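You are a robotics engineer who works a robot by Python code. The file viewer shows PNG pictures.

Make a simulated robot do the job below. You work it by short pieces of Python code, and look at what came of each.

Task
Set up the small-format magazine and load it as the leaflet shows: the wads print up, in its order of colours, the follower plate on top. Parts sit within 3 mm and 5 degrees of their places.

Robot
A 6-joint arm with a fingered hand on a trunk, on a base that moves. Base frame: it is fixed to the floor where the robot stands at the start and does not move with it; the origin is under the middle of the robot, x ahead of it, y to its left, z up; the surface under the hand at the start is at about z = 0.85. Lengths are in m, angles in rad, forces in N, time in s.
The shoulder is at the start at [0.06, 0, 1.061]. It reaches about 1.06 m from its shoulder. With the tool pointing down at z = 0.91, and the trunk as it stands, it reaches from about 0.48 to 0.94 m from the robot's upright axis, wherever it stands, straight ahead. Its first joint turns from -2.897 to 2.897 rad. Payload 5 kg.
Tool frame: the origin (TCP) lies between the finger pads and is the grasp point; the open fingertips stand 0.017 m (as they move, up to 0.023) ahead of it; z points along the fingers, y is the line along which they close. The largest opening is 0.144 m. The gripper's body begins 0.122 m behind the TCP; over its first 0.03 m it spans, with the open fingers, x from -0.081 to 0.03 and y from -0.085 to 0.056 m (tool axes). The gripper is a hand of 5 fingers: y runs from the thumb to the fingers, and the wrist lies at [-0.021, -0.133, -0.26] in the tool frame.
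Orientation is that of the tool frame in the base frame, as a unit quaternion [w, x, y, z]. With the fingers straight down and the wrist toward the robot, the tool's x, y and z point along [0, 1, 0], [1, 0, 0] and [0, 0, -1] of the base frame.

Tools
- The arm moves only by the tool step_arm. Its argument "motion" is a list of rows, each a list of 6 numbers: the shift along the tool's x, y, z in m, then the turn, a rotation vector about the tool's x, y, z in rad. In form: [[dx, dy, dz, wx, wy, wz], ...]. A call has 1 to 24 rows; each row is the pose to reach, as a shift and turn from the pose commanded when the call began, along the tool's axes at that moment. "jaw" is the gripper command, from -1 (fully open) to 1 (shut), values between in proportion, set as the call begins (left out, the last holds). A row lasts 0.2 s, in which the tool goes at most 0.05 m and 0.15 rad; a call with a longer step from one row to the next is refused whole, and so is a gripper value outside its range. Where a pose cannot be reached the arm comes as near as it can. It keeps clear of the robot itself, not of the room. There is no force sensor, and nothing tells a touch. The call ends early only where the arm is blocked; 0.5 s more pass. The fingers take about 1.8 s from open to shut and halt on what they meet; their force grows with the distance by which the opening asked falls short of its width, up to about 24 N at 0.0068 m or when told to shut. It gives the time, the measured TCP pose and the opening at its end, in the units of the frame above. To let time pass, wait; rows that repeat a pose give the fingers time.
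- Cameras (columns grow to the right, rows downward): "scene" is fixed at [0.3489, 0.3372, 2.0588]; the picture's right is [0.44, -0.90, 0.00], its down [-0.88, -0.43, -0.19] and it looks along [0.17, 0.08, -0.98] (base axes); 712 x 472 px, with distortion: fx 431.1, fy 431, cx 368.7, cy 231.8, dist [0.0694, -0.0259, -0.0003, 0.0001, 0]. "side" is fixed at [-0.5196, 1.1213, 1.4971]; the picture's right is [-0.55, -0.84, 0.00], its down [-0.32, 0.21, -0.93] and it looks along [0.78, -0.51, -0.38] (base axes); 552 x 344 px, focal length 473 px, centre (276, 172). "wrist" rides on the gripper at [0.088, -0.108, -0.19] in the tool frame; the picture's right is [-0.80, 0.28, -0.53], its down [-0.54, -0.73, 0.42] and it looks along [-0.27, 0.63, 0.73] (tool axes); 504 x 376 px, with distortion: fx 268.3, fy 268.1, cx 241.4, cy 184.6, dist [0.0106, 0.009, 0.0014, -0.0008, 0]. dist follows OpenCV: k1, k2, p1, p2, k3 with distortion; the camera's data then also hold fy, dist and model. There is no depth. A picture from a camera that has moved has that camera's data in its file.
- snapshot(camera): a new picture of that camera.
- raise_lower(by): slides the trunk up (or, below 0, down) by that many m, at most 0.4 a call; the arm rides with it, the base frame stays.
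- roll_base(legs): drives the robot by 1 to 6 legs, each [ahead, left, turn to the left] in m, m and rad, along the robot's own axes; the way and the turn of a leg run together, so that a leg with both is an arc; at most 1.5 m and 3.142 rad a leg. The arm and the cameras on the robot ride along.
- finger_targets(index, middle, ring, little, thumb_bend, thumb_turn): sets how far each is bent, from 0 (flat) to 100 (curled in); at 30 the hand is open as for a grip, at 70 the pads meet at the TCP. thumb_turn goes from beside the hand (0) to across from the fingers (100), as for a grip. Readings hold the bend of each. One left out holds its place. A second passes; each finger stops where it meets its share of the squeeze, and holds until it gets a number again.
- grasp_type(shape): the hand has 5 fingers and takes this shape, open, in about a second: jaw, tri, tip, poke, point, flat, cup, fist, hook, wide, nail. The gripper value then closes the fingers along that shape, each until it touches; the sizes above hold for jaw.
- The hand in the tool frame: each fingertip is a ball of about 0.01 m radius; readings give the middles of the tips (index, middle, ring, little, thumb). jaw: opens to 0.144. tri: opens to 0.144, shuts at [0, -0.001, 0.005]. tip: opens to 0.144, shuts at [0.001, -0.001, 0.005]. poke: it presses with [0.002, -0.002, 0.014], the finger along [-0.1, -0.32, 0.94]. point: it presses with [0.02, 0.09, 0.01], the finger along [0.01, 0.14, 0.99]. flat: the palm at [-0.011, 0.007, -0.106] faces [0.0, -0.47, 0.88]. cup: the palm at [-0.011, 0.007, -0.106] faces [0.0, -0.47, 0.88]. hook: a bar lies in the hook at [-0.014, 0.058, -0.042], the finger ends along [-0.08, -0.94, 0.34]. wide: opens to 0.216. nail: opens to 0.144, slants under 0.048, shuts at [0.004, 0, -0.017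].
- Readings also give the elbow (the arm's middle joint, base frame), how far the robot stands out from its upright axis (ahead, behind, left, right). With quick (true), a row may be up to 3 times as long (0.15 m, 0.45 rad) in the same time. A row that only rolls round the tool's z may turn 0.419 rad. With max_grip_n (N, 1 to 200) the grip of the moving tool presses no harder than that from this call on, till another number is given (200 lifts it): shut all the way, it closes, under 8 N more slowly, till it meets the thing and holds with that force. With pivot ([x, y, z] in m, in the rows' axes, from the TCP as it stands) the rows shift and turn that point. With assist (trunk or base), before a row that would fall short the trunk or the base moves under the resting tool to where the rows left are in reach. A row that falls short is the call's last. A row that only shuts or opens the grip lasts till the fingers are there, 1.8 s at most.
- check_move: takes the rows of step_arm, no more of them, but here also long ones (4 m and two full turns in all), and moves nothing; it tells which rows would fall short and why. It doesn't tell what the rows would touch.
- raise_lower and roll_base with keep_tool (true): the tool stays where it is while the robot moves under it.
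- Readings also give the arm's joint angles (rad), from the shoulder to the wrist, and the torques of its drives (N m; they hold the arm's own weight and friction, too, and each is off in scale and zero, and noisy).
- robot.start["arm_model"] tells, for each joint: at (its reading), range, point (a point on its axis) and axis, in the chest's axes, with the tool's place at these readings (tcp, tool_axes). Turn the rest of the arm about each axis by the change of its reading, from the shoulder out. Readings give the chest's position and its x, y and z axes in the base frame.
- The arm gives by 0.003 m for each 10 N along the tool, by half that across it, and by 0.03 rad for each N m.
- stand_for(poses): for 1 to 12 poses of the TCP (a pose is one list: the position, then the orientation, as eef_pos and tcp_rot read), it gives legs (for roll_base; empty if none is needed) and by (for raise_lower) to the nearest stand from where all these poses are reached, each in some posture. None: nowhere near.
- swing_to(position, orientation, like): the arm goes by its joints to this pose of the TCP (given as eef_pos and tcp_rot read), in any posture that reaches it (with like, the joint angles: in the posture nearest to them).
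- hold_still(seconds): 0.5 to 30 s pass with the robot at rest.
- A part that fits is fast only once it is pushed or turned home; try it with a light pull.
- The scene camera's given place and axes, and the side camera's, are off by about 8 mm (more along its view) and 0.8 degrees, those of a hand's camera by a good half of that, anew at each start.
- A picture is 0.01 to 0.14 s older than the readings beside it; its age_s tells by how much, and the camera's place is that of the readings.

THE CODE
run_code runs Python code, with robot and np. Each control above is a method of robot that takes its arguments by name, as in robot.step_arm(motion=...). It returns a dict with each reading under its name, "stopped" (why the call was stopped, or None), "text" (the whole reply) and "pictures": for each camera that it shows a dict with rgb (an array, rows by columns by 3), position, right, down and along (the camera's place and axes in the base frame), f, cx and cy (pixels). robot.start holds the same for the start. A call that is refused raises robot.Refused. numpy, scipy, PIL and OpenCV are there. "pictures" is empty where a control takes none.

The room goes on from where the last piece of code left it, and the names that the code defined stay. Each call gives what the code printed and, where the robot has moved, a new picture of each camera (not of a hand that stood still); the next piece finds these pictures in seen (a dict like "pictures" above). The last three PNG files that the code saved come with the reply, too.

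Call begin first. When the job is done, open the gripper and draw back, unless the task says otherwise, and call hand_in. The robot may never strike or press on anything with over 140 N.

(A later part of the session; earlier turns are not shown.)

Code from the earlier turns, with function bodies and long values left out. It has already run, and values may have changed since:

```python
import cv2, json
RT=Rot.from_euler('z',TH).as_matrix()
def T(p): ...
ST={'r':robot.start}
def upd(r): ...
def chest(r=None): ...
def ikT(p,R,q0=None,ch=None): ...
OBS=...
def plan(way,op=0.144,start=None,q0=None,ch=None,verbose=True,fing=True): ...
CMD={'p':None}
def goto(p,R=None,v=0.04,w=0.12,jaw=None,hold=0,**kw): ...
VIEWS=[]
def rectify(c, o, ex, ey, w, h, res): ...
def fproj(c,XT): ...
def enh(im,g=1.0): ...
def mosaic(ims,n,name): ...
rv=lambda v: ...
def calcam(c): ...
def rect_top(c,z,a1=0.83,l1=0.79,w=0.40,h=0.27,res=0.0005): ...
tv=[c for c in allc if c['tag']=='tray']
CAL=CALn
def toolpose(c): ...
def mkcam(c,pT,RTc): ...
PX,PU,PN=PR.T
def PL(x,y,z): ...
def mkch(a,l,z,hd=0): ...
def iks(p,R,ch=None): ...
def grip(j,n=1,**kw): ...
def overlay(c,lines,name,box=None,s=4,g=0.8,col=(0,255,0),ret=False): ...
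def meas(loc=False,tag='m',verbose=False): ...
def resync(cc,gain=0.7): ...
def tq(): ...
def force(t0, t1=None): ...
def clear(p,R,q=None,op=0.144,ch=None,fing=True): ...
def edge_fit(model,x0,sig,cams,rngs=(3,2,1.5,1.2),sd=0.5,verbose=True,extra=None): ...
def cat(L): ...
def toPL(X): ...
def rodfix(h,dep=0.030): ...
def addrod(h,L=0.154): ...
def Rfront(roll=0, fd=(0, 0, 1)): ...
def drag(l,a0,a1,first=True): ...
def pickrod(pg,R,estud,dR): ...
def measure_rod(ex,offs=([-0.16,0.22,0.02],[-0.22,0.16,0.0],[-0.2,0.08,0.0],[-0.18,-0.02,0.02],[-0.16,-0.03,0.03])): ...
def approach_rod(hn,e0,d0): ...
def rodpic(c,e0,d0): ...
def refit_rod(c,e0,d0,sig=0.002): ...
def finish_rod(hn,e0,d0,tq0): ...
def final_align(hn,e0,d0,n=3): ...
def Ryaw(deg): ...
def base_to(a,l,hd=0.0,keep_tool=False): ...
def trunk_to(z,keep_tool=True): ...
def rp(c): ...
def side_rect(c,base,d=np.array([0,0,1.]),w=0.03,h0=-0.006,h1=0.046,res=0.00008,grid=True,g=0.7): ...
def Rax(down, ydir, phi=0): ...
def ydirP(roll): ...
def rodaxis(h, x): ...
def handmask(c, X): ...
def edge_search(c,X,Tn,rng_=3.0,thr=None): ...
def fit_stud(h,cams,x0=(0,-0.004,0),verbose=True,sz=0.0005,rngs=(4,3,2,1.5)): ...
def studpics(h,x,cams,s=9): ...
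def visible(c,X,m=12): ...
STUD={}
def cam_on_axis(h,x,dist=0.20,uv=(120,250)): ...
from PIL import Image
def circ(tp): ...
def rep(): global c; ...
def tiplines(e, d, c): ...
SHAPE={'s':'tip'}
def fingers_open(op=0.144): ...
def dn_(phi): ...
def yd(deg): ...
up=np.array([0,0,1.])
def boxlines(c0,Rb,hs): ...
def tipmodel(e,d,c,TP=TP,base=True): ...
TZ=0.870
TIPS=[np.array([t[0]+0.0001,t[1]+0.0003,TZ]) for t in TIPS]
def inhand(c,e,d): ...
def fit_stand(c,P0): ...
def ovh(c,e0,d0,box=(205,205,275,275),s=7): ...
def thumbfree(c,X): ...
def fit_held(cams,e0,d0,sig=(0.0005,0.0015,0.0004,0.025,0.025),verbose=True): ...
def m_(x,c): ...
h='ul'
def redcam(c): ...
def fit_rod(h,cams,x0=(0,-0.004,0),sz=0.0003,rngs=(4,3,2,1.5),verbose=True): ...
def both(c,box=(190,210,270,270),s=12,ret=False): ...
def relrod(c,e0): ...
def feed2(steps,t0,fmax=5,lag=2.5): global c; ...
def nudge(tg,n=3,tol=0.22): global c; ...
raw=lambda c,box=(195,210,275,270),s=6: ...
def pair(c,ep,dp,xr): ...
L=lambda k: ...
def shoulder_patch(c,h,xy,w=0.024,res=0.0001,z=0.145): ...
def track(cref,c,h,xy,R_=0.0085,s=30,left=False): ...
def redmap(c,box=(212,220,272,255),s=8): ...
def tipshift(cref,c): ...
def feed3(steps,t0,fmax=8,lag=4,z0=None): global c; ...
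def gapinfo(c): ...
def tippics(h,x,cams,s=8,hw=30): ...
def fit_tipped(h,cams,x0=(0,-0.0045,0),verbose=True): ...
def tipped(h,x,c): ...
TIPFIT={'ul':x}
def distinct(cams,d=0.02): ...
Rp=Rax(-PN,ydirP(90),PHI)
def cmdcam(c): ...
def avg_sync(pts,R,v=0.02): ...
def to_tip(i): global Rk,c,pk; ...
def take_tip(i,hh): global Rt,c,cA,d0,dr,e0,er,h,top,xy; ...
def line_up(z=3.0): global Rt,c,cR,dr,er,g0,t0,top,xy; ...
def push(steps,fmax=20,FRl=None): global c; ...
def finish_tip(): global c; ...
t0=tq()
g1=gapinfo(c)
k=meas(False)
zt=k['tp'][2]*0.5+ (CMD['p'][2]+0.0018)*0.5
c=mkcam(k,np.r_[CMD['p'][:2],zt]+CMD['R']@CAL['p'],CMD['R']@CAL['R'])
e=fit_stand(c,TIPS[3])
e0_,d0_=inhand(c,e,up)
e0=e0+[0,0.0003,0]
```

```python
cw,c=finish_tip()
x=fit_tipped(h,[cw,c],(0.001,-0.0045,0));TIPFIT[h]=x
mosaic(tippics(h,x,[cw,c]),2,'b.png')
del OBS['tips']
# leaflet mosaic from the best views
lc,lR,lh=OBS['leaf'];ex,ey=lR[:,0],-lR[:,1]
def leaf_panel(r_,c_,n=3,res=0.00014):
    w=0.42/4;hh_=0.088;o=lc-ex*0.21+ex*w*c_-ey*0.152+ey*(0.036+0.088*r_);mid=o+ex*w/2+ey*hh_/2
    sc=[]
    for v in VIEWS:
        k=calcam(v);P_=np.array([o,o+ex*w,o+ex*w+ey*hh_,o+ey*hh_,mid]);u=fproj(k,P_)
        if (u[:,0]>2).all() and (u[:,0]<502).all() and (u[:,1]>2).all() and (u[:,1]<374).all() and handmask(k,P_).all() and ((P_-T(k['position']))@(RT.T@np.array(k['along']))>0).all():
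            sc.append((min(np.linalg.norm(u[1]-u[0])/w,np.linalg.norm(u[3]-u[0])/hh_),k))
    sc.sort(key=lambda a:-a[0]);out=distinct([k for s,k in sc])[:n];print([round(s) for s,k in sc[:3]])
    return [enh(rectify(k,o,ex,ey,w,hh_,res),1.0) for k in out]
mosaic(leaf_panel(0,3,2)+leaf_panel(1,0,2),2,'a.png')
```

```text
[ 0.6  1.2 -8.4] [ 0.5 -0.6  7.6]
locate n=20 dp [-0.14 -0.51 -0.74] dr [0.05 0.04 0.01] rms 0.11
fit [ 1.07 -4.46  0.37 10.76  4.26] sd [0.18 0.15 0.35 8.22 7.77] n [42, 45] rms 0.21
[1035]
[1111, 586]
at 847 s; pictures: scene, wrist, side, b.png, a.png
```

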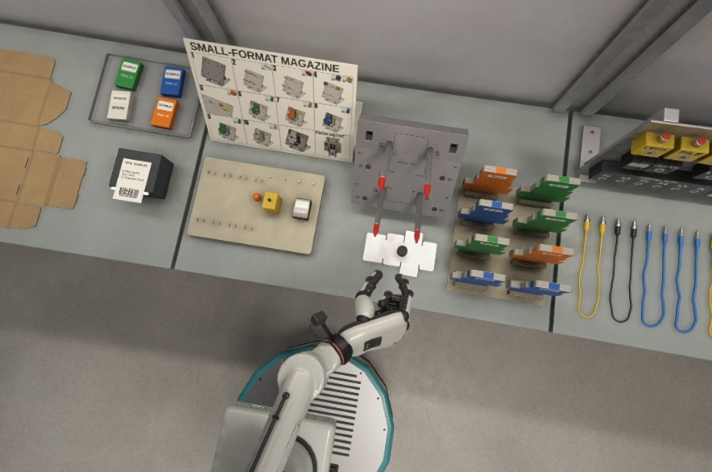

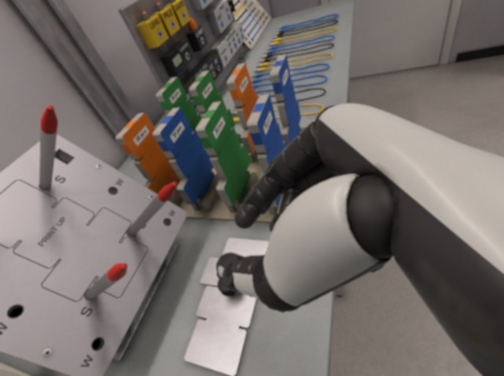

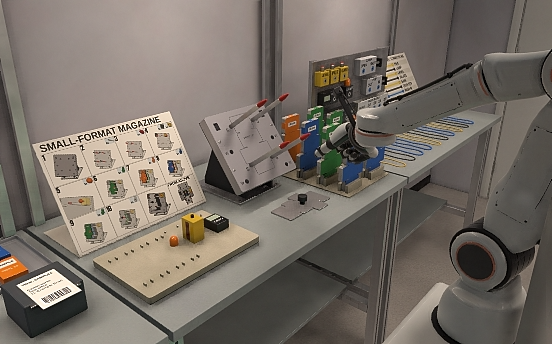

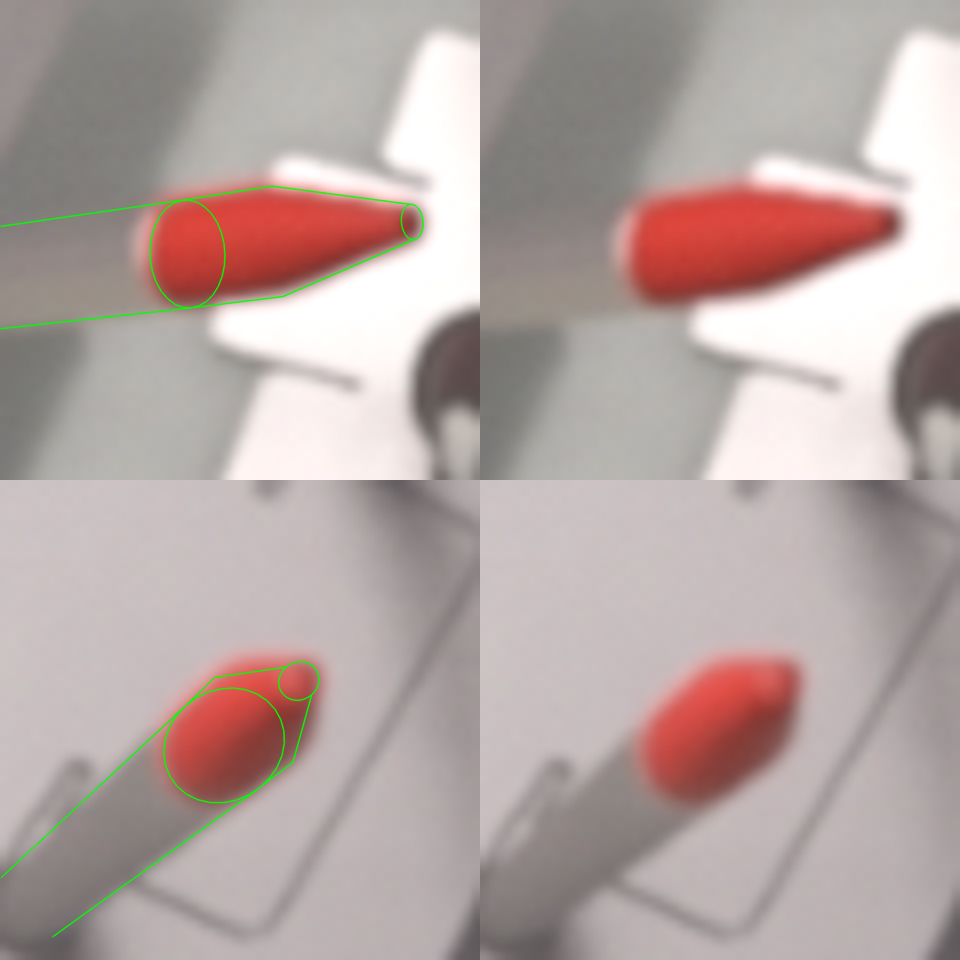

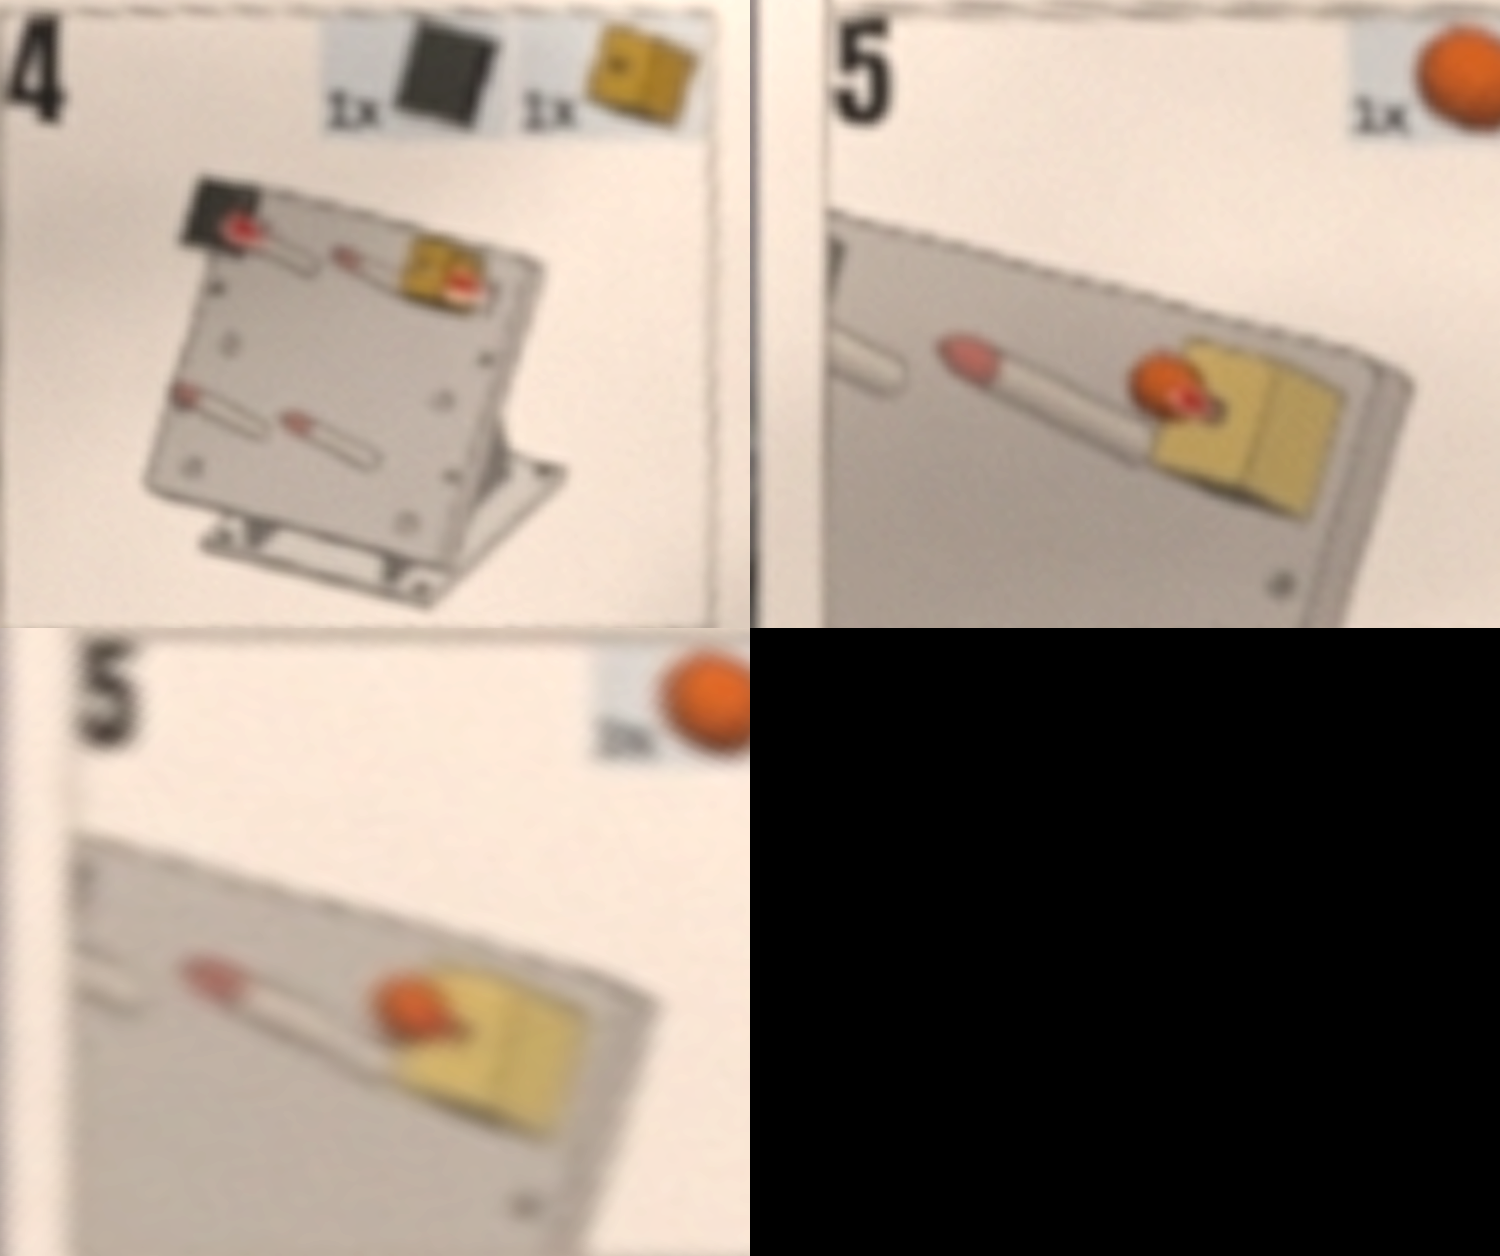

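```python
SHAPE['s']='tri'
def best_ik(p,R,ch=None):
    return iks(p,R,ch)
eT=np.array([0,-0.0005,0.005])
qn=np.array([-0.3,0.68,0,1.3,-0.85,0.79,0.41])
for nm,pp,pl,op,phis in (('sensor',np.array([0.6783,0.5348,0.905]),(0.1008,0.0788,0.035),0.058,(-10,0,10)),('counter',np.array([0.678,0.4547,0.886]),(-0.1008,0.0788,0.016),0.066,(15,20,25))):
    for phi in phis:
        R=Rax([0,0,-1],[1,0,0],phi);p=pp-R@eT;q,e=ikT(p,R,qn);print(nm,phi,'pick %.4f'%e,np.round(q,2),{k:v for k,v in clear(p,R,q,op).items() if v[0]<0.03})
        R=Rax(-PN,PU,phi);p=PL(*pl)-R@eT
        for q in iks(p,R):
            q=np.array(q[0] if len(q)==2 else q);print('   place',np.round(q,2),{k:v for k,v in clear(p,R,q,op).items() if v[0]<0.04})
```

```text
sensor -10 pick 0.0000 [-0.17  0.4   0.    1.71  0.    0.43  0.03] {'tray': (0.022, 12), 'yellow': (0.004, 13), 'lamp': (0.024, 11)}
   place [ 0.6   0.62  0.    1.37 -0.9  -0.96  1.35] {'plate': (0.022, 12), 'rod_ur': (0.036, 13), 'rod_lr': (0.039, 0)}
   place [ 0.6   0.62  0.    1.37  1.73  0.96 -2.31] {'plate': (0.022, 12), 'rod_ur': (0.036, 13), 'rod_lr': (0.039, 0)}
sensor 0 pick 0.0000 [-0.25  0.41  0.    1.67 -0.47  0.52  0.37] {'tray': (0.025, 11), 'yellow': (0.004, 13), 'lamp': (0.024, 11)}
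   place [ 0.54  0.53  0.    1.5  -0.74 -0.8   1.02] {'plate': (0.025, 13), 'rod_ur': (0.012, 8), 'rod_lr': (0.035, 0)}
   place [ 0.54  0.53  0.    1.5   1.98  0.8  -2.54] {'plate': (0.025, 13), 'rod_ur': (0.012, 8), 'rod_lr': (0.035, 0)}
sensor 10 pick 0.0000 [-0.33  0.45  0.    1.62 -0.8   0.67  0.54] {'tray': (0.022, 11), 'yellow': (0.004, 13), 'lamp': (0.024, 11)}
   place [ 0.47  0.48  0.    1.59 -0.46 -0.68  0.62] {'plate': (0.022, 11), 'rod_ur': (-0.011, 8), 'rod_ll': (0.019, 0)}
   place [ 0.47  0.48  0.    1.59  2.33  0.68 -2.87] {'plate': (0.022, 11), 'rod_ur': (-0.011, 8), 'rod_ll': (0.019, 0)}
counter 15 pick 0.0000 [-0.23  0.43  0.    1.7  -0.9   0.6   0.55] {'table': (0.022, 11), 'tray': (0.002, 11), 'counter': (0.004, 13)}
   place [ 0.07  0.38  0.    1.77  0.43 -0.69 -0.19] {'plate': (0.003, 11), 'rod_ul': (-0.001, 27)}
counter 20 pick 0.0000 [-0.27  0.45  0.    1.68 -1.04  0.68  0.61] {'table': (0.021, 11), 'tray': (0.001, 11), 'counter': (0.004, 13)}
   place [ 0.03  0.39  0.    1.76  0.62 -0.75 -0.37] {'plate': (0.003, 11), 'rod_ul': (0.007, 27)}
counter 25 pick 0.0000 [-0.31  0.48  0.    1.66 -1.16  0.77  0.64] {'table': (0.02, 11), 'tray': (0.0, 11), 'yellow': (0.026, 5), 'counter': (0.004, 13)}
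   place [-0.01  0.41  0.    1.75  0.79 -0.82 -0.52] {'plate': (0.002, 11), 'rod_ul': (0.015, 27)}
   place [-0.01  0.41  0.    1.75 -2.78  0.82  2.2 ] {'plate': (0.002, 11), 'rod_ul': (0.015, 27)}
at 847 s; pictures: none, as the robot has not moved
```

```python
print(chest()[0])
for ch in (None,mkch(0.08,0.36,1.12),mkch(0.10,0.30,1.15)):
  print('chest',None if ch is None else ch[0])
  for nm,pp,pl,op,phis in (('sensor',np.array([0.6783,0.5348,0.905]),(0.1008,0.0788,0.035),0.058,(25,)),('counter',np.array([0.678,0.4547,0.886]),(-0.1008,0.0788,0.016),0.066,(-5,))):
    for phi in phis:
        R=Rax([0,0,-1],[-1,0,0],phi);p=pp-R@eT
        for q in iks(p,R,ch):print(nm,phi,'pick',np.round(q,2),{k:v for k,v in clear(p,R,q,op,ch).items() if v[0]<0.04})
        R=Rax(-PN,-PU,phi);p=PL(*pl)-R@eT
        for q in iks(p,R,ch):print('   place',np.round(q,2),{k:v for k,v in clear(p,R,q,op,ch).items() if v[0]<0.04})
```

```text
[-0.0523  0.3799  1.0284]
chest None
chest [0.08 0.36 1.12]
sensor 25 pick [-0.12  0.88  0.    1.19 -1.99 -2.12  0.62] {'table': (0.039, 11), 'plate': (0.025, 0), 'tray': (0.019, 11), 'yellow': (0.005, 13), 'lamp': (0.034, 13), 'counter': (0.039, 11)}
sensor 25 pick [-0.12  0.88  0.    1.19 -0.31  2.12  2.3 ] {'table': (0.039, 11), 'plate': (0.025, 0), 'tray': (0.019, 11), 'yellow': (0.005, 13), 'lamp': (0.034, 13), 'counter': (0.039, 11)}
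   place [ 0.58  0.67  0.    1.01 -0.15  1.78  1.66] {'plate': (0.019, 11), 'rack': (0.037, 16), 'rod_ur': (0.011, 25)}
   place [ 0.58  0.67  0.    1.01 -2.18 -1.78 -0.37] {'plate': (0.019, 11), 'rack': (0.037, 16), 'rod_ur': (0.011, 25)}
counter -5 pick [-0.2   0.92  0.    1.14 -2.34 -2.16  0.97] {'table': (0.024, 12), 'tray': (0.004, 12), 'yellow': (0.005, 25), 'counter': (0.004, 13)}
counter -5 pick [-0.2   0.92  0.    1.14 -0.69  2.15  2.62] {'table': (0.024, 12), 'tray': (0.004, 12), 'yellow': (0.005, 25), 'counter': (0.004, 13)}
   place [ 0.04  0.35  0.    1.51 -0.4   1.2   2.86] {'plate': (0.004, 12), 'rod_ul': (0.025, 5)}
chest [0.1  0.3  1.15]
sensor 25 pick [-0.21  0.89  0.    1.25 -2.02 -1.98  0.59] {'table': (0.039, 11), 'plate': (0.025, 0), 'tray': (0.019, 11), 'yellow': (0.005, 13), 'lamp': (0.034, 13), 'counter': (0.039, 11)}
sensor 25 pick [-0.21  0.89  0.    1.25 -0.17  1.98  2.43] {'table': (0.039, 11), 'plate': (0.025, 0), 'tray': (0.019, 11), 'yellow': (0.005, 13), 'lamp': (0.034, 13), 'counter': (0.039, 11)}
   place [ 0.52  0.52  0.    1.33 -0.04  1.56  1.75] {'plate': (0.019, 11), 'rack': (0.037, 16), 'rod_ur': (0.011, 25)}
   place [ 0.52  0.52  0.    1.33 -2.26 -1.56 -0.48] {'plate': (0.019, 11), 'rack': (0.037, 16), 'rod_ur': (0.011, 25)}
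counter -5 pick [-0.3   0.94  0.    1.17 -2.34 -2.06  0.99] {'table': (0.024, 12), 'tray': (0.004, 12), 'yellow': (0.005, 25), 'counter': (0.004, 13)}
counter -5 pick [-0.3   0.94  0.    1.17 -0.58  2.06  2.75] {'table': (0.024, 12), 'tray': (0.004, 12), 'yellow': (0.005, 25), 'counter': (0.004, 13)}
at 847 s; pictures: none, as the robot has not moved
```

```python
def boxmodel(c0,Rb,hs,c,n=6,skip_bottom=False,m=0.004):
    o=Rb.T@(T(c['position'])-c0);X=[];Tn=[]
    for ax in range(3):
        k1,k2=[k for k in range(3) if k!=ax]
        for s1 in (-1,1):
            for s2 in (-1,1):
                f1=s1*o[k1]>hs[k1];f2=s2*o[k2]>hs[k2]
                key=(ax,s1,s2)
                if 'vis' in c: ok=key in c['vis']
                else: ok=f1 or f2
                if not ok or (skip_bottom and ax!=2 and s2<0):continue
                for t in np.linspace(-hs[ax]+m,hs[ax]-m,n):
                    a=np.zeros(3);a[k1]=s1*hs[k1];a[k2]=s2*hs[k2];a[ax]=t;X.append(c0+Rb@a);Tn.append(Rb[:,ax])
    return np.array(X),np.array(Tn)
def setvis(c,c0,Rb,hs,mar=0.02):
    o=Rb.T@(T(c['position'])-c0);k=dict(c);k['vis']=set()
    for ax in range(3):
        k1,k2=[j for j in range(3) if j!=ax]
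        for s1 in (-1,1):
            for s2 in (-1,1):
                d1=s1*o[k1]-hs[k1];d2=s2*o[k2]-hs[k2]
                if max(d1,d2)>0 and min(abs(d1),abs(d2))>mar*0:k['vis'].add((ax,s1,s2))
    k['mask']=True;k['thr']=0.008;return k
def vislines(c,c0,Rb,hs):
    X,_=boxmodel(c0,Rb,hs,c,n=8,m=0);return list(X.reshape(-1,8,3))
tray_cams=list(tv)+distinct([calcam(v) for v in VIEWS if v['tag']=='m' and toolpose(v)[0][1]>0.4 and toolpose(v)[0][0]>0.74],0.03)
BOX={}
for nm,c0,hs in (('sensor',np.array([0.6783,0.5348]),np.array([0.0225,0.0175,0.030])),('counter',np.array([0.6782,0.4547]),np.array([0.0265,0.021,0.012]))):
    def geo(x):
        h_=hs+x[3:6]/2;return np.r_[c0+x[:2],TZ+h_[2]],rv([0,0,x[2]]),h_
    cams=[setvis(k,*geo(np.zeros(6))) for k in (tray_cams if nm=='sensor' else tv) if visible(k,np.r_[c0,TZ+0.02],25)]
    x=edge_fit(lambda x,c:boxmodel(*geo(x),c),np.zeros(6),[0.002,0.002,0.04,0.002,0.002,0.002],cams)
    BOX[nm]=geo(x);print(nm,BOX[nm][0],np.degrees(x[2]),BOX[nm][2]*2000)
    ims=[]
    for k in cams[:8]:
        u=np.clip(fproj(k,BOX[nm][0])[0].astype(int),50,[453,325]);ims.append(overlay(k,vislines(k,*BOX[nm]),'',(u[0]-50,u[1]-50,u[0]+50,u[1]+50),3.6,ret=True))
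    mosaic(ims,4,nm+'.png')
```

```text
fit [ 0.18  0.43 -4.88 -0.39 -0.15  1.13] sd [0.04 0.05 1.97 0.07 0.08 0.08] n [51, 42, 42, 54, 53, 40, 28, 41, 30, 31, 24, 25] rms 0.36
sensor [0.6785 0.5352 0.9006] -0.2797234095569538 [44.6149 34.8518 61.1271]
fit [0.14 0.41 4.24 1.63 0.89 1.03] sd [0.09 0.11 3.36 0.15 0.17 0.15] n [37, 45, 41, 42, 29] rms 0.32
counter [0.6783 0.4551 0.8825] 0.2431155244533943 [54.6284 42.8866 25.0277]
at 847 s; pictures: sensor.png, counter.png
```

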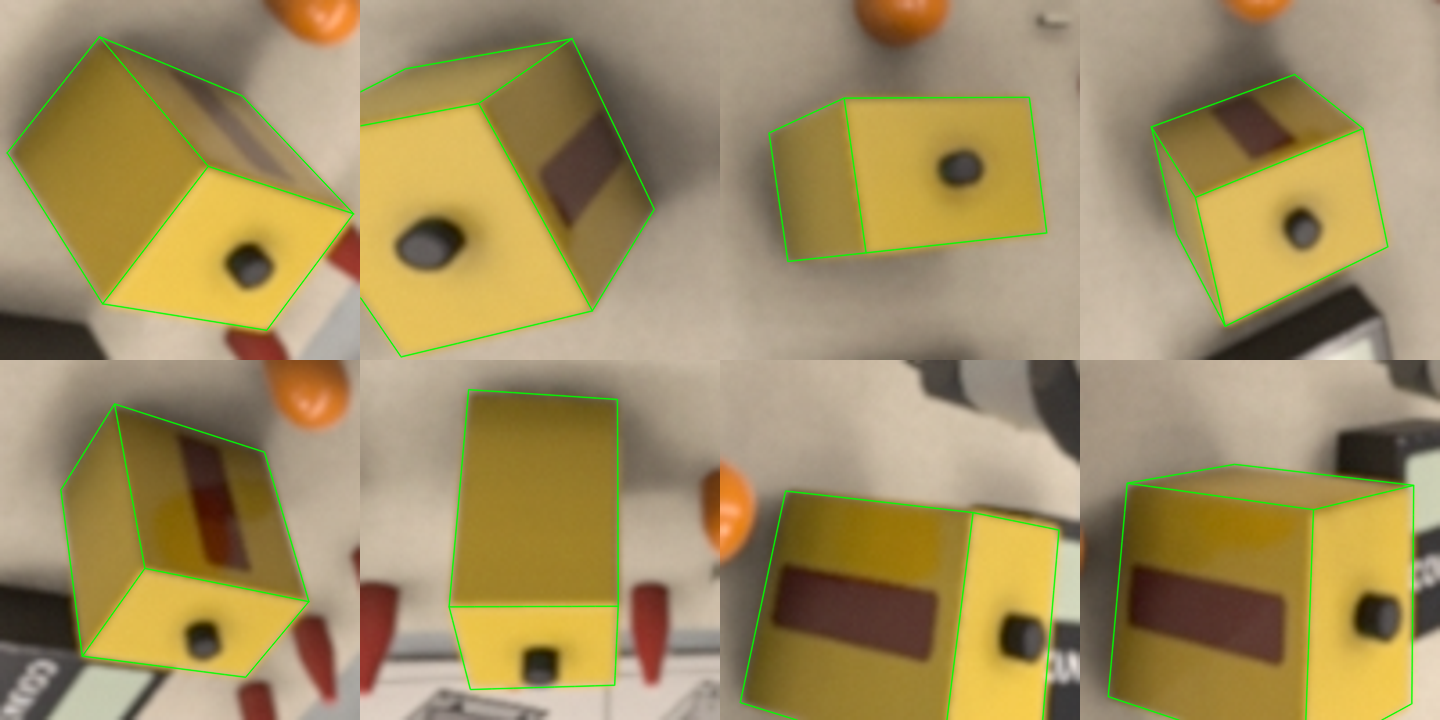

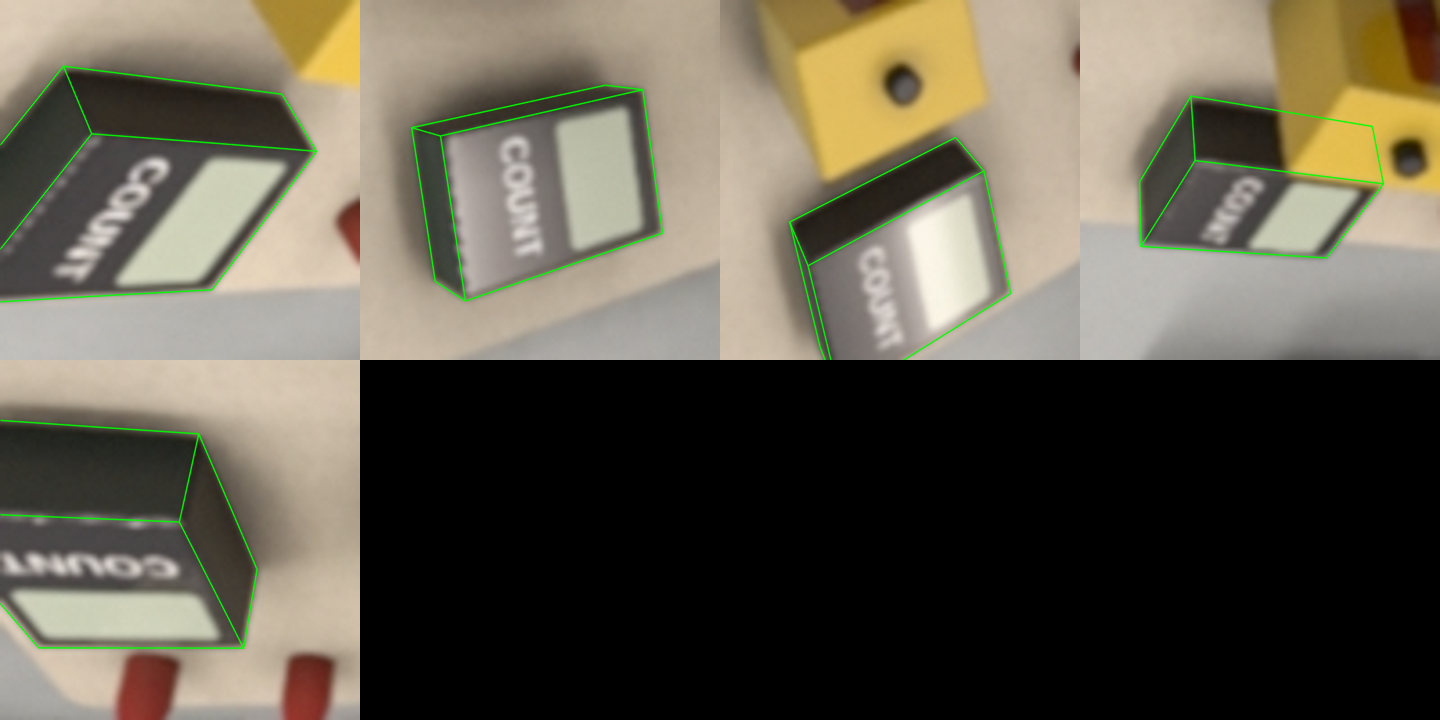

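```python
PHI=22
cb,Rb,hs=BOX['counter'];Rb=np.eye(3)
Rk=Rax([0,0,-1],[1,0,0],PHI);pk=np.r_[cb[:2],TZ+0.0175]-Rk@eT
way=[(PL(0.0,-0.08,0.29),Rp),(np.array([0.55,0.40,1.14]),Rk),(pk+[0,0,0.09],Rk)]
ok,q=plan(way+[(pk,Rk)],op=0.07);assert ok
goto(*way[0],v=0.02,w=0.05)
upd(robot.grasp_type(shape='tri'));grip(0.03,3,max_grip_n=8)
for p,R in way[1:]:goto(p,R,v=0.045,w=0.13)
avg_sync([pk+[0,0,z] for z in (0.07,0.055,0.045,0.035)],Rk)
goto(pk+[0,0,0.028],Rk,v=0.01,hold=1);c=cmdcam(meas(False));print(ST['r']['opening'],np.round(c['tips'][[0,1,4]]*1000,1).tolist())
overlay(c,vislines(c,cb,Rb,hs),'a.png',(130,150,330,330),5)
```

```text
ik 0.0000 dq 0.23 [ 0.14 -0.22  0.    1.94 -1.02  1.16  1.54] {}
ik 0.0000 dq 0.06 [-0.24 -0.08  0.    1.74 -0.86  1.12  0.  ] {}
ik 0.0000 dq 0.05 [-0.29  0.37  0.    1.58 -0.96  0.87  0.35] {'yellow': (0.055, 11)}
ik 0.0000 dq 0.06 [-0.29  0.46  0.    1.67 -1.09  0.72  0.62] {'table': (0.023, 11), 'tray': (0.003, 11), 'yellow': (0.031, 5), 'counter': (0.006, 13)}
offsets [[0.3, -1.2, -2.8], [-0.1, -1.0, -1.1], [0.1, 0.1, -0.3], [0.3, -0.3, -1.7]] [-0.17  0.09 -0.03]
0.0702 [[12.6, 45.0, 5.9], [-11.5, 45.2, 4.9], [-0.2, -46.2, 3.9]]
at 861 s; pictures: scene, wrist, side, a.png
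```

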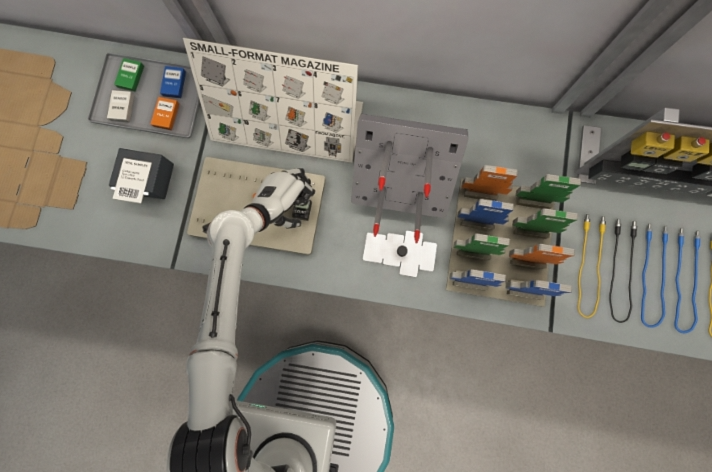

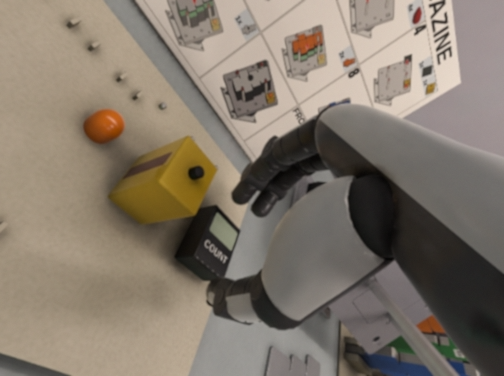

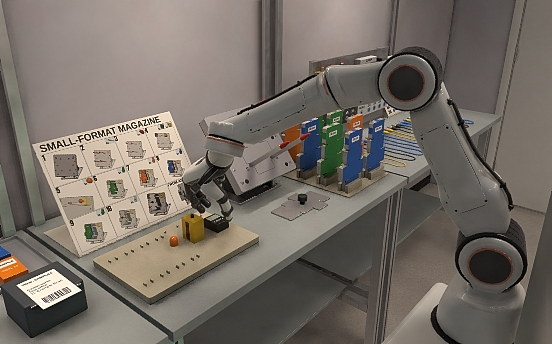

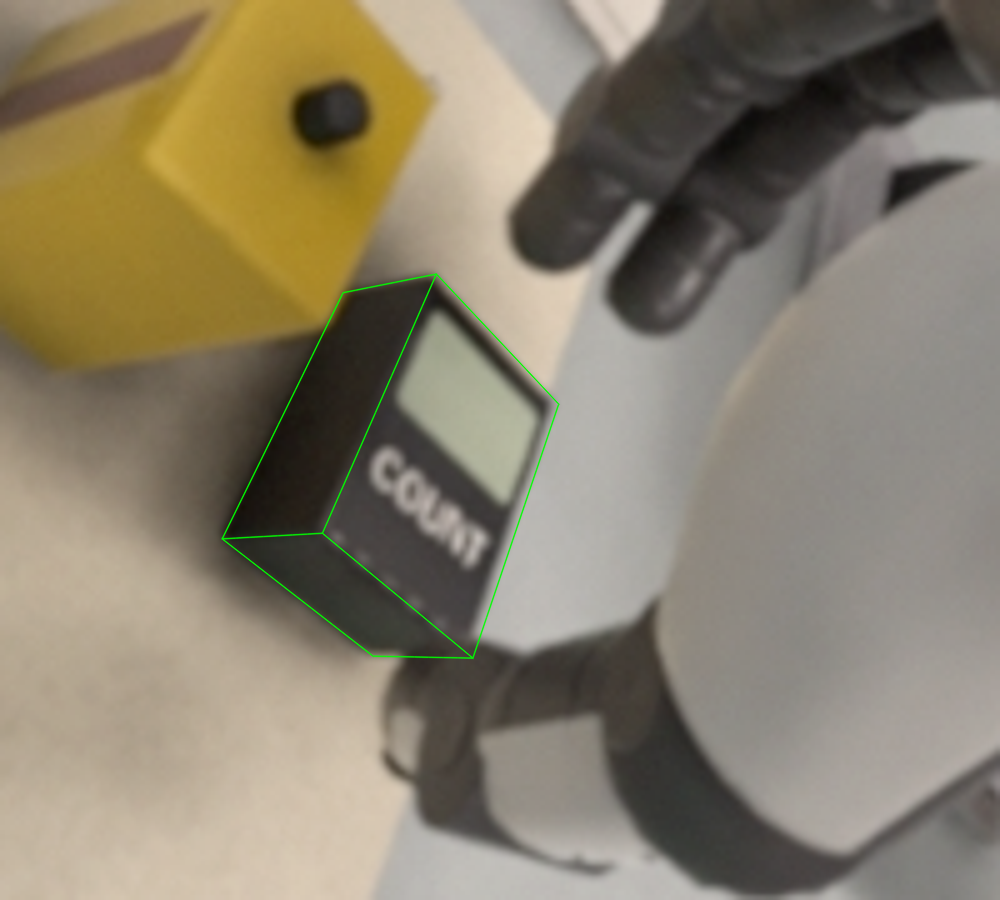

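```python
def recam(c,p,R):
    k=dict(c);k.update(mkcam(c,p+R@CAL['p'],R@CAL['R']));k['tp'],k['tR']=p,R;return k
def rectedges(c0,ex,ey,hx,hy,n=5,m=0.002):
    X=[];Tn=[]
    for s in (-1,1):
        for t in np.linspace(-1,1,n):
            X+=[c0+ex*(hx-m)*t+ey*s*hy,c0+ey*(hy-m)*t+ex*s*hx];Tn+=[ex,ey]
    return np.array(X),np.array(Tn)
# display rectangle on the counter, window on the sensor
cb,Rb,hs=BOX['counter'];cs_,Rs_,hss=BOX['sensor']
cams=[setvis(k,*BOX['counter']) for k in (tv[0],tv[1],tv[3],tv[6])]
xd=edge_fit(lambda x,c:rectedges(cb+Rb@[0.013+x[0],x[1],hs[2]+x[4]],Rb[:,0],Rb[:,1],0.009+x[2],0.017+x[3]),np.zeros(5),[0.003]*4+[0.0005],cams,rngs=(4,3,2,1.5))
DISP=(np.array([0.013+xd[0],xd[1],hs[2]+xd[4]]),0.009+xd[2],0.017+xd[3])
cams=[setvis(k,*BOX['sensor']) for k in tray_cams if T(k['position'])[1]>0.63 and visible(k,cs_,25)]
xw=edge_fit(lambda x,c:rectedges(cs_+Rs_@[x[0],hss[1]+x[4],x[1]],Rs_[:,0],Rs_[:,2],0.006+x[2],0.022+x[3]),np.zeros(5),[0.003]*4+[0.0005],cams,rngs=(4,3,2,1.5))
WIN=(np.array([xw[0],hss[1]+xw[4],xw[1]]),0.006+xw[2],0.022+xw[3]);print(DISP,WIN)
def partmodel(nm,c0,Rb,c,skip_bottom=False):
    L=[boxmodel(c0,Rb,BOX[nm][2],dict(c,vis=c['vis_'+nm]),skip_bottom=skip_bottom)]
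    if nm=='counter':L.append(rectedges(c0+Rb@DISP[0],Rb[:,0],Rb[:,1],*DISP[1:]))
    else:L.append(rectedges(c0+Rb@WIN[0],Rb[:,0],Rb[:,2],*WIN[1:]))
    return cat(L)
def prep(c,nm,c0,Rb):
    k=dict(c);k['vis_'+nm]=setvis(c,c0,Rb,BOX[nm][2])['vis'];k['mask']=False;k['thr']=0.008;return k
def handfree(c,X,op):
    # not hidden by thumb, fingers or palm (spheres)
    F=np.vstack([fingers_open(op),[[0,-(op/2+0.01)*0.92-0.009,-0.008,0.013],[0,-(op/2+0.01)*0.78-0.023,-0.03,0.014],[0,-(op/2+0.01)*0.6-0.033,-0.054,0.016],[0.005,-0.04,-0.085,0.026]]])
    Xt=(X-c['tp'])@c['tR'];v=Xt-CAL['p'];L=np.linalg.norm(v,axis=1,keepdims=True);v=v/L
    w=F[None,:,:3]-CAL['p'];t=(w*v[:,None]).sum(2);d=np.linalg.norm(w-t[...,None]*v[:,None],axis=2)
    return ~((d<F[None,:,3]+0.002)&(t<L+0.004)).any(1)&(fproj(c,X)[:,0]<268)
def locate_tray(c,names,op):
    k=c
    for nm in names:k=prep(k,nm,*BOX[nm][:2])
    mod=lambda:cat([partmodel(nm,*BOX[nm][:2],k) for nm in names]);X,Tn=mod();s=handfree(k,X,op);X,Tn=X[s],Tn[s]
    p,R=c['tp'],c['tR']
    def model(x,cc):
        Rd=rv(x[3:]);return (X-p-x[:3])@Rd+p,Tn@Rd
    x=edge_fit(model,np.zeros(6),[0.0008]*3+[0.003]*3,[k])
    return recam(c,p+x[:3],rv(x[3:])@R)
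for z in (0.015,0.005):
    goto(pk+[0,0,z],Rk,v=0.008,hold=1);c=locate_tray(cmdcam(meas(False)),['sensor','counter'],0.07);print(resync(c,0.6))
t0=tq();goto(pk,Rk,v=0.004,hold=1);c=locate_tray(cmdcam(meas(False)),['sensor','counter'],0.07);print(force(t0))
HP=(c['tR'].T@(cb-c['tp']),c['tR'].T@Rb);print(np.round(HP[0]*1000,1));c_pre=c
overlay(c,vislines(c,cb,Rb,hs)+vislines(c,*BOX['sensor']),'a.png',(100,130,300,310),5)
```

```text
fit [-1.9  -0.06  1.23  0.82  0.63] sd [0.19 0.18 0.12 0.1  0.21] n [20, 0, 20, 19] rms 0.19
fit [-0.5   0.3   0.46  3.25  1.32] sd [0.06 0.17 0.06 0.11 0.1 ] n [20, 18, 20, 20, 20, 20, 18] rms 0.42
(array([ 0.0111, -0.0001,  0.0131]), np.float64(0.010225000384825763), np.float64(0.01781534937920945)) (array([-0.0005,  0.0187,  0.0003]), np.float64(0.006462764869349118), np.float64(0.025247910919916954))
fit [ 0.31  0.67  1.33 -4.76  1.16 -1.69] sd [0.19 0.14 0.22 1.43 2.2  1.71] n [122] rms 0.29
(array([0.3057, 0.6729, 1.332 ]), array([-0.2727,  0.0665, -0.0967]))
fit [-0.67  0.91  0.47  2.28 -0.3  -1.69] sd [0.21 0.14 0.24 1.52 2.27 1.8 ] n [110] rms 0.30
(array([-0.6744,  0.9079,  0.4668]), array([ 0.1309, -0.0172, -0.0968]))
fit [ 0.47  0.41  0.74  1.91 -0.62 -3.22] sd [0.22 0.15 0.24 1.56 2.27 1.9 ] n [103] rms 0.31
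[1.3531 1.6901 0.5803]
[ 1.7 -1.  10.5]
at 863 s; pictures: scene, wrist, side, a.png
```

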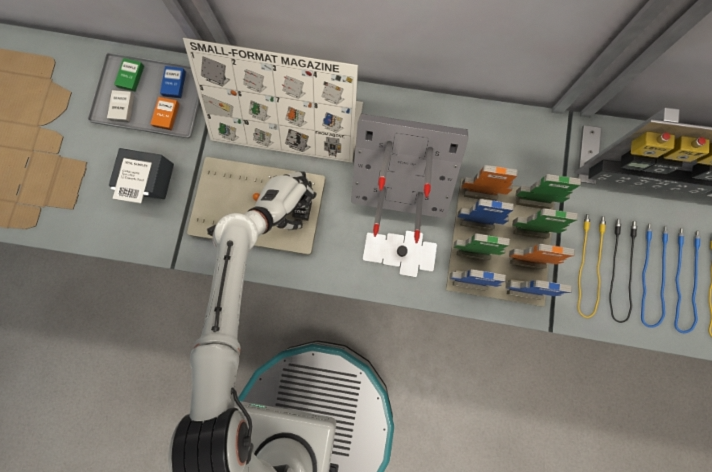

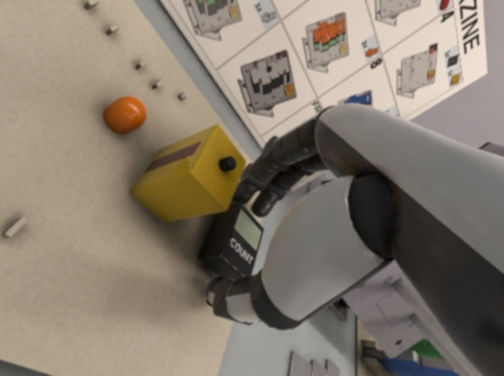

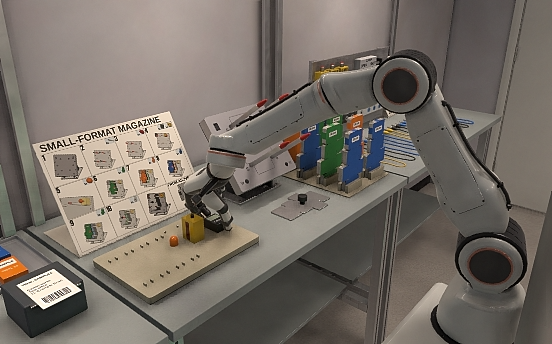

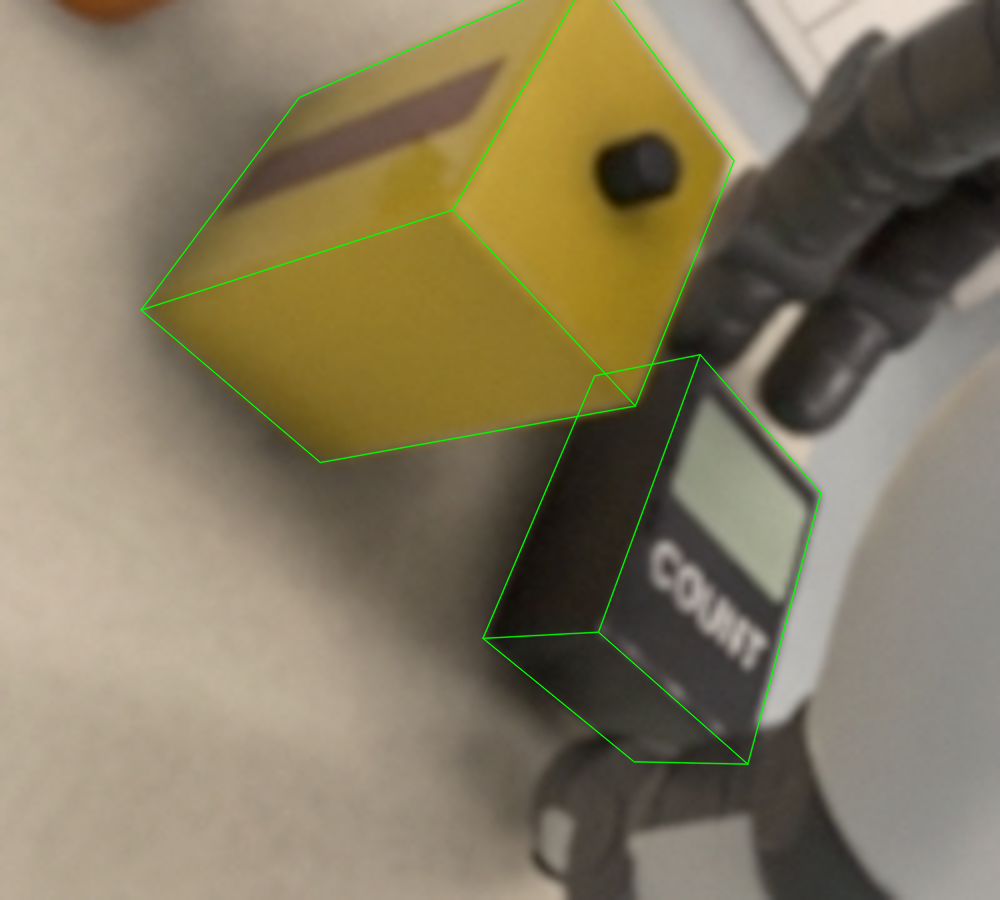

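```python
def fit_part(nm,cams,HP,op,sig=(0.001,0.02),verbose=True,rngs=(3,2,1.5,1.2),skip_bottom=False):
    ks=[]
    for c in cams:
        k=prep(c,nm,c['tp']+c['tR']@HP[0],c['tR']@HP[1]);k['sel']=handfree(k,partmodel(nm,c['tp']+c['tR']@HP[0],c['tR']@HP[1],k,skip_bottom)[0],op);ks.append(k)
    def model(x,c):
        X,Tn=partmodel(nm,c['tp']+c['tR']@(HP[0]+x[:3]),c['tR']@rv(x[3:])@HP[1],c,skip_bottom);return X[c['sel']],Tn[c['sel']]
    x=edge_fit(model,np.zeros(6),[sig[0]]*3+[sig[1]]*3,ks,verbose=verbose,rngs=rngs)
    return HP[0]+x[:3],rv(x[3:])@HP[1]
def partpic(nm,c,HP,box=(170,170,290,300),s=4):
    c0,Rb_=c['tp']+c['tR']@HP[0],c['tR']@HP[1]
    return overlay(c,vislines(c,c0,Rb_,BOX[nm][2]),'',box,s,ret=True)
goto(CMD['p']+[0,0,-0.001],v=0.003,hold=1);c=locate_tray(cmdcam(meas(False)),['sensor','counter'],0.07);HP=(c['tR'].T@(cb-c['tp']),c['tR'].T@Rb);HP0=HP
fs=[]
grip(1.0,8,max_grip_n=8);fs.append(meas(False));print(ST['r']['opening'],np.round(fs[-1]['tips'][[0,1,4]]*1000,1).tolist())
grip(1.0,8,max_grip_n=18);fs.append(meas(False));print(ST['r']['opening'],np.round(fs[-1]['tips'][[0,1,4]]*1000,1).tolist());t0=tq()
for s in (0.003,0.004):
    goto(CMD['p']+[0,0,s],v=0.002,hold=1);fs.append(meas(False));print(np.round(force(t0),1),ST['r']['opening'])
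ims=[]
for k in fs:
    HP=fit_part('counter',[k],HP0,0.055,sig=(0.001,0.03));ims.append(partpic('counter',k,HP))
mosaic(ims,2,'a.png')
```

```text
fit [ 0.66  0.05  1.45  2.89 -0.29 -2.49] sd [0.23 0.15 0.25 1.57 2.36 1.97] n [101] rms 0.33
0.0495 [[12.2, 34.4, 6.0], [-11.8, 33.8, 6.3], [0.5, -38.5, 3.5]]
0.0487 [[12.5, 32.6, 6.1], [-11.9, 33.0, 5.1], [-0.6, -38.2, 4.2]]
[-2.1  0.7 -4.6] 0.0483
[-3.7 -0.8 -2.9] 0.0483
fit [ 0.17 -0.68  0.35 -0.14 -2.88 -9.39] sd [ 0.38  0.55  0.76 12.19 15.98 11.85] n [30] rms 0.21
fit [ 0.19 -0.55  0.35  7.11 -3.13 -5.15] sd [ 0.36  0.53  0.75 10.96 15.14 11.41] n [29] rms 0.18
fit [ 0.16 -0.58  0.31  6.7  -5.85 -3.56] sd [ 0.41  0.54  0.75 11.72 17.05 12.61] n [29] rms 0.20
fit [ 0.21 -0.64  0.3   8.44 -2.65 -7.83] sd [ 0.37  0.49  0.72 10.64 14.77 12.13] n [30] rms 0.20
at 870 s; pictures: scene, wrist, side, a.png
```

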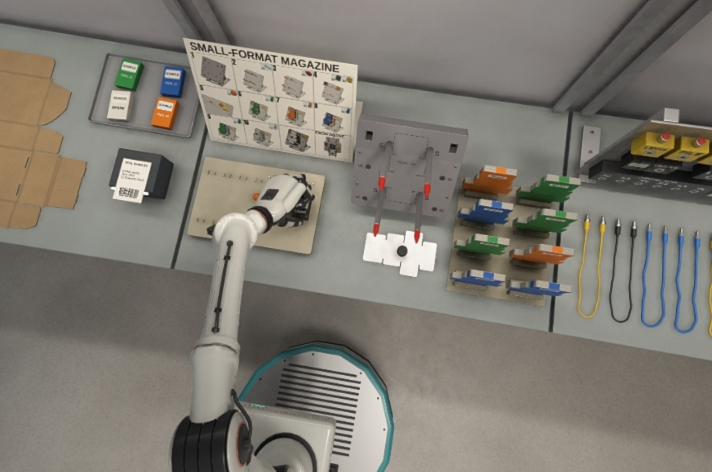

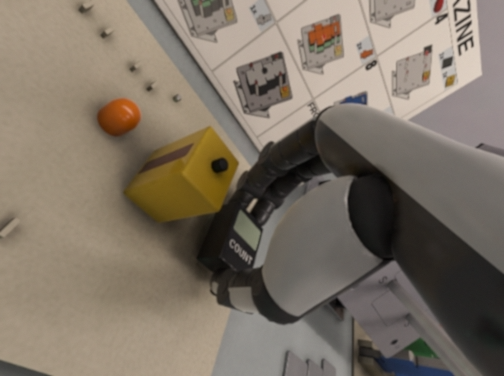

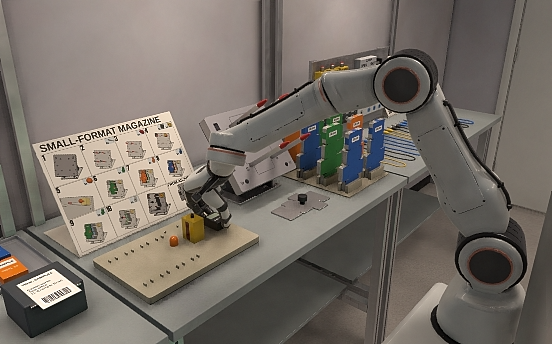

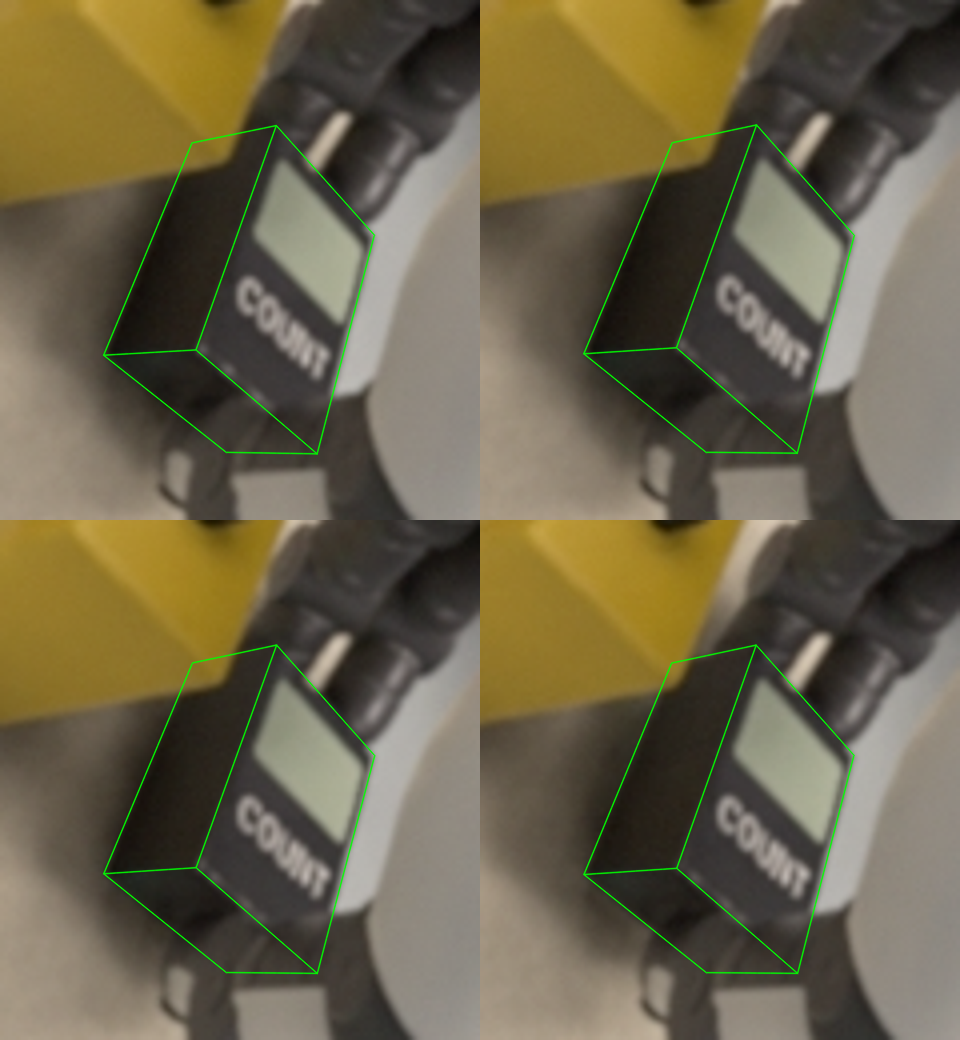

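```python
fs=[]
for s in (0.005,0.006,0.008,0.02,0.04):
    goto(CMD['p']+[0,0,s],v=0.003 if s<0.01 else 0.01,hold=1);fs.append(meas(False));print(np.round(force(t0),1),ST['r']['opening'])
HP=fit_part('counter',fs[-2:],HP0,0.055,sig=(0.001,0.03))
mosaic([partpic('counter',k,HP,(150,170,280,310)) for k in fs[1:]],2,'a.png')
k=locate_tray(fs[-1],['sensor'],0.055)
im=enh(rect_top(k,TZ,a1=0.6783+0.04,l1=0.4551+0.04,w=0.08,h=0.08,res=0.0001),0.8).copy()
cv2.rectangle(im,(400-80,400-120),(400+80,400+120),(0,255,0),1);cv2.rectangle(im,(400-215,400-273),(400+215,400+273),(0,255,0),1);Image.fromarray(im).save('b.png')
```

```text
[-3.  -0.3 -3.8] 0.0483
[-3.6  0.7 -3.5] 0.0483
[-5.4  0.5 -2.3] 0.0483
[-6.1 -0.  -2.3] 0.0483
[-8.9 -0.5 -1.2] 0.0483
fit [  0.16  -0.8    0.     8.54 -12.57  -3.39] sd [0.21 0.37 0.58 7.5  8.47 6.24] n [34, 33] rms 0.17
fit [ 0.68 -0.27  0.6  -2.09  1.64 -2.27] sd [0.37 0.21 0.48 2.15 2.56 2.66] n [69] rms 0.33
at 875 s; pictures: scene, wrist, side, a.png, b.png
```

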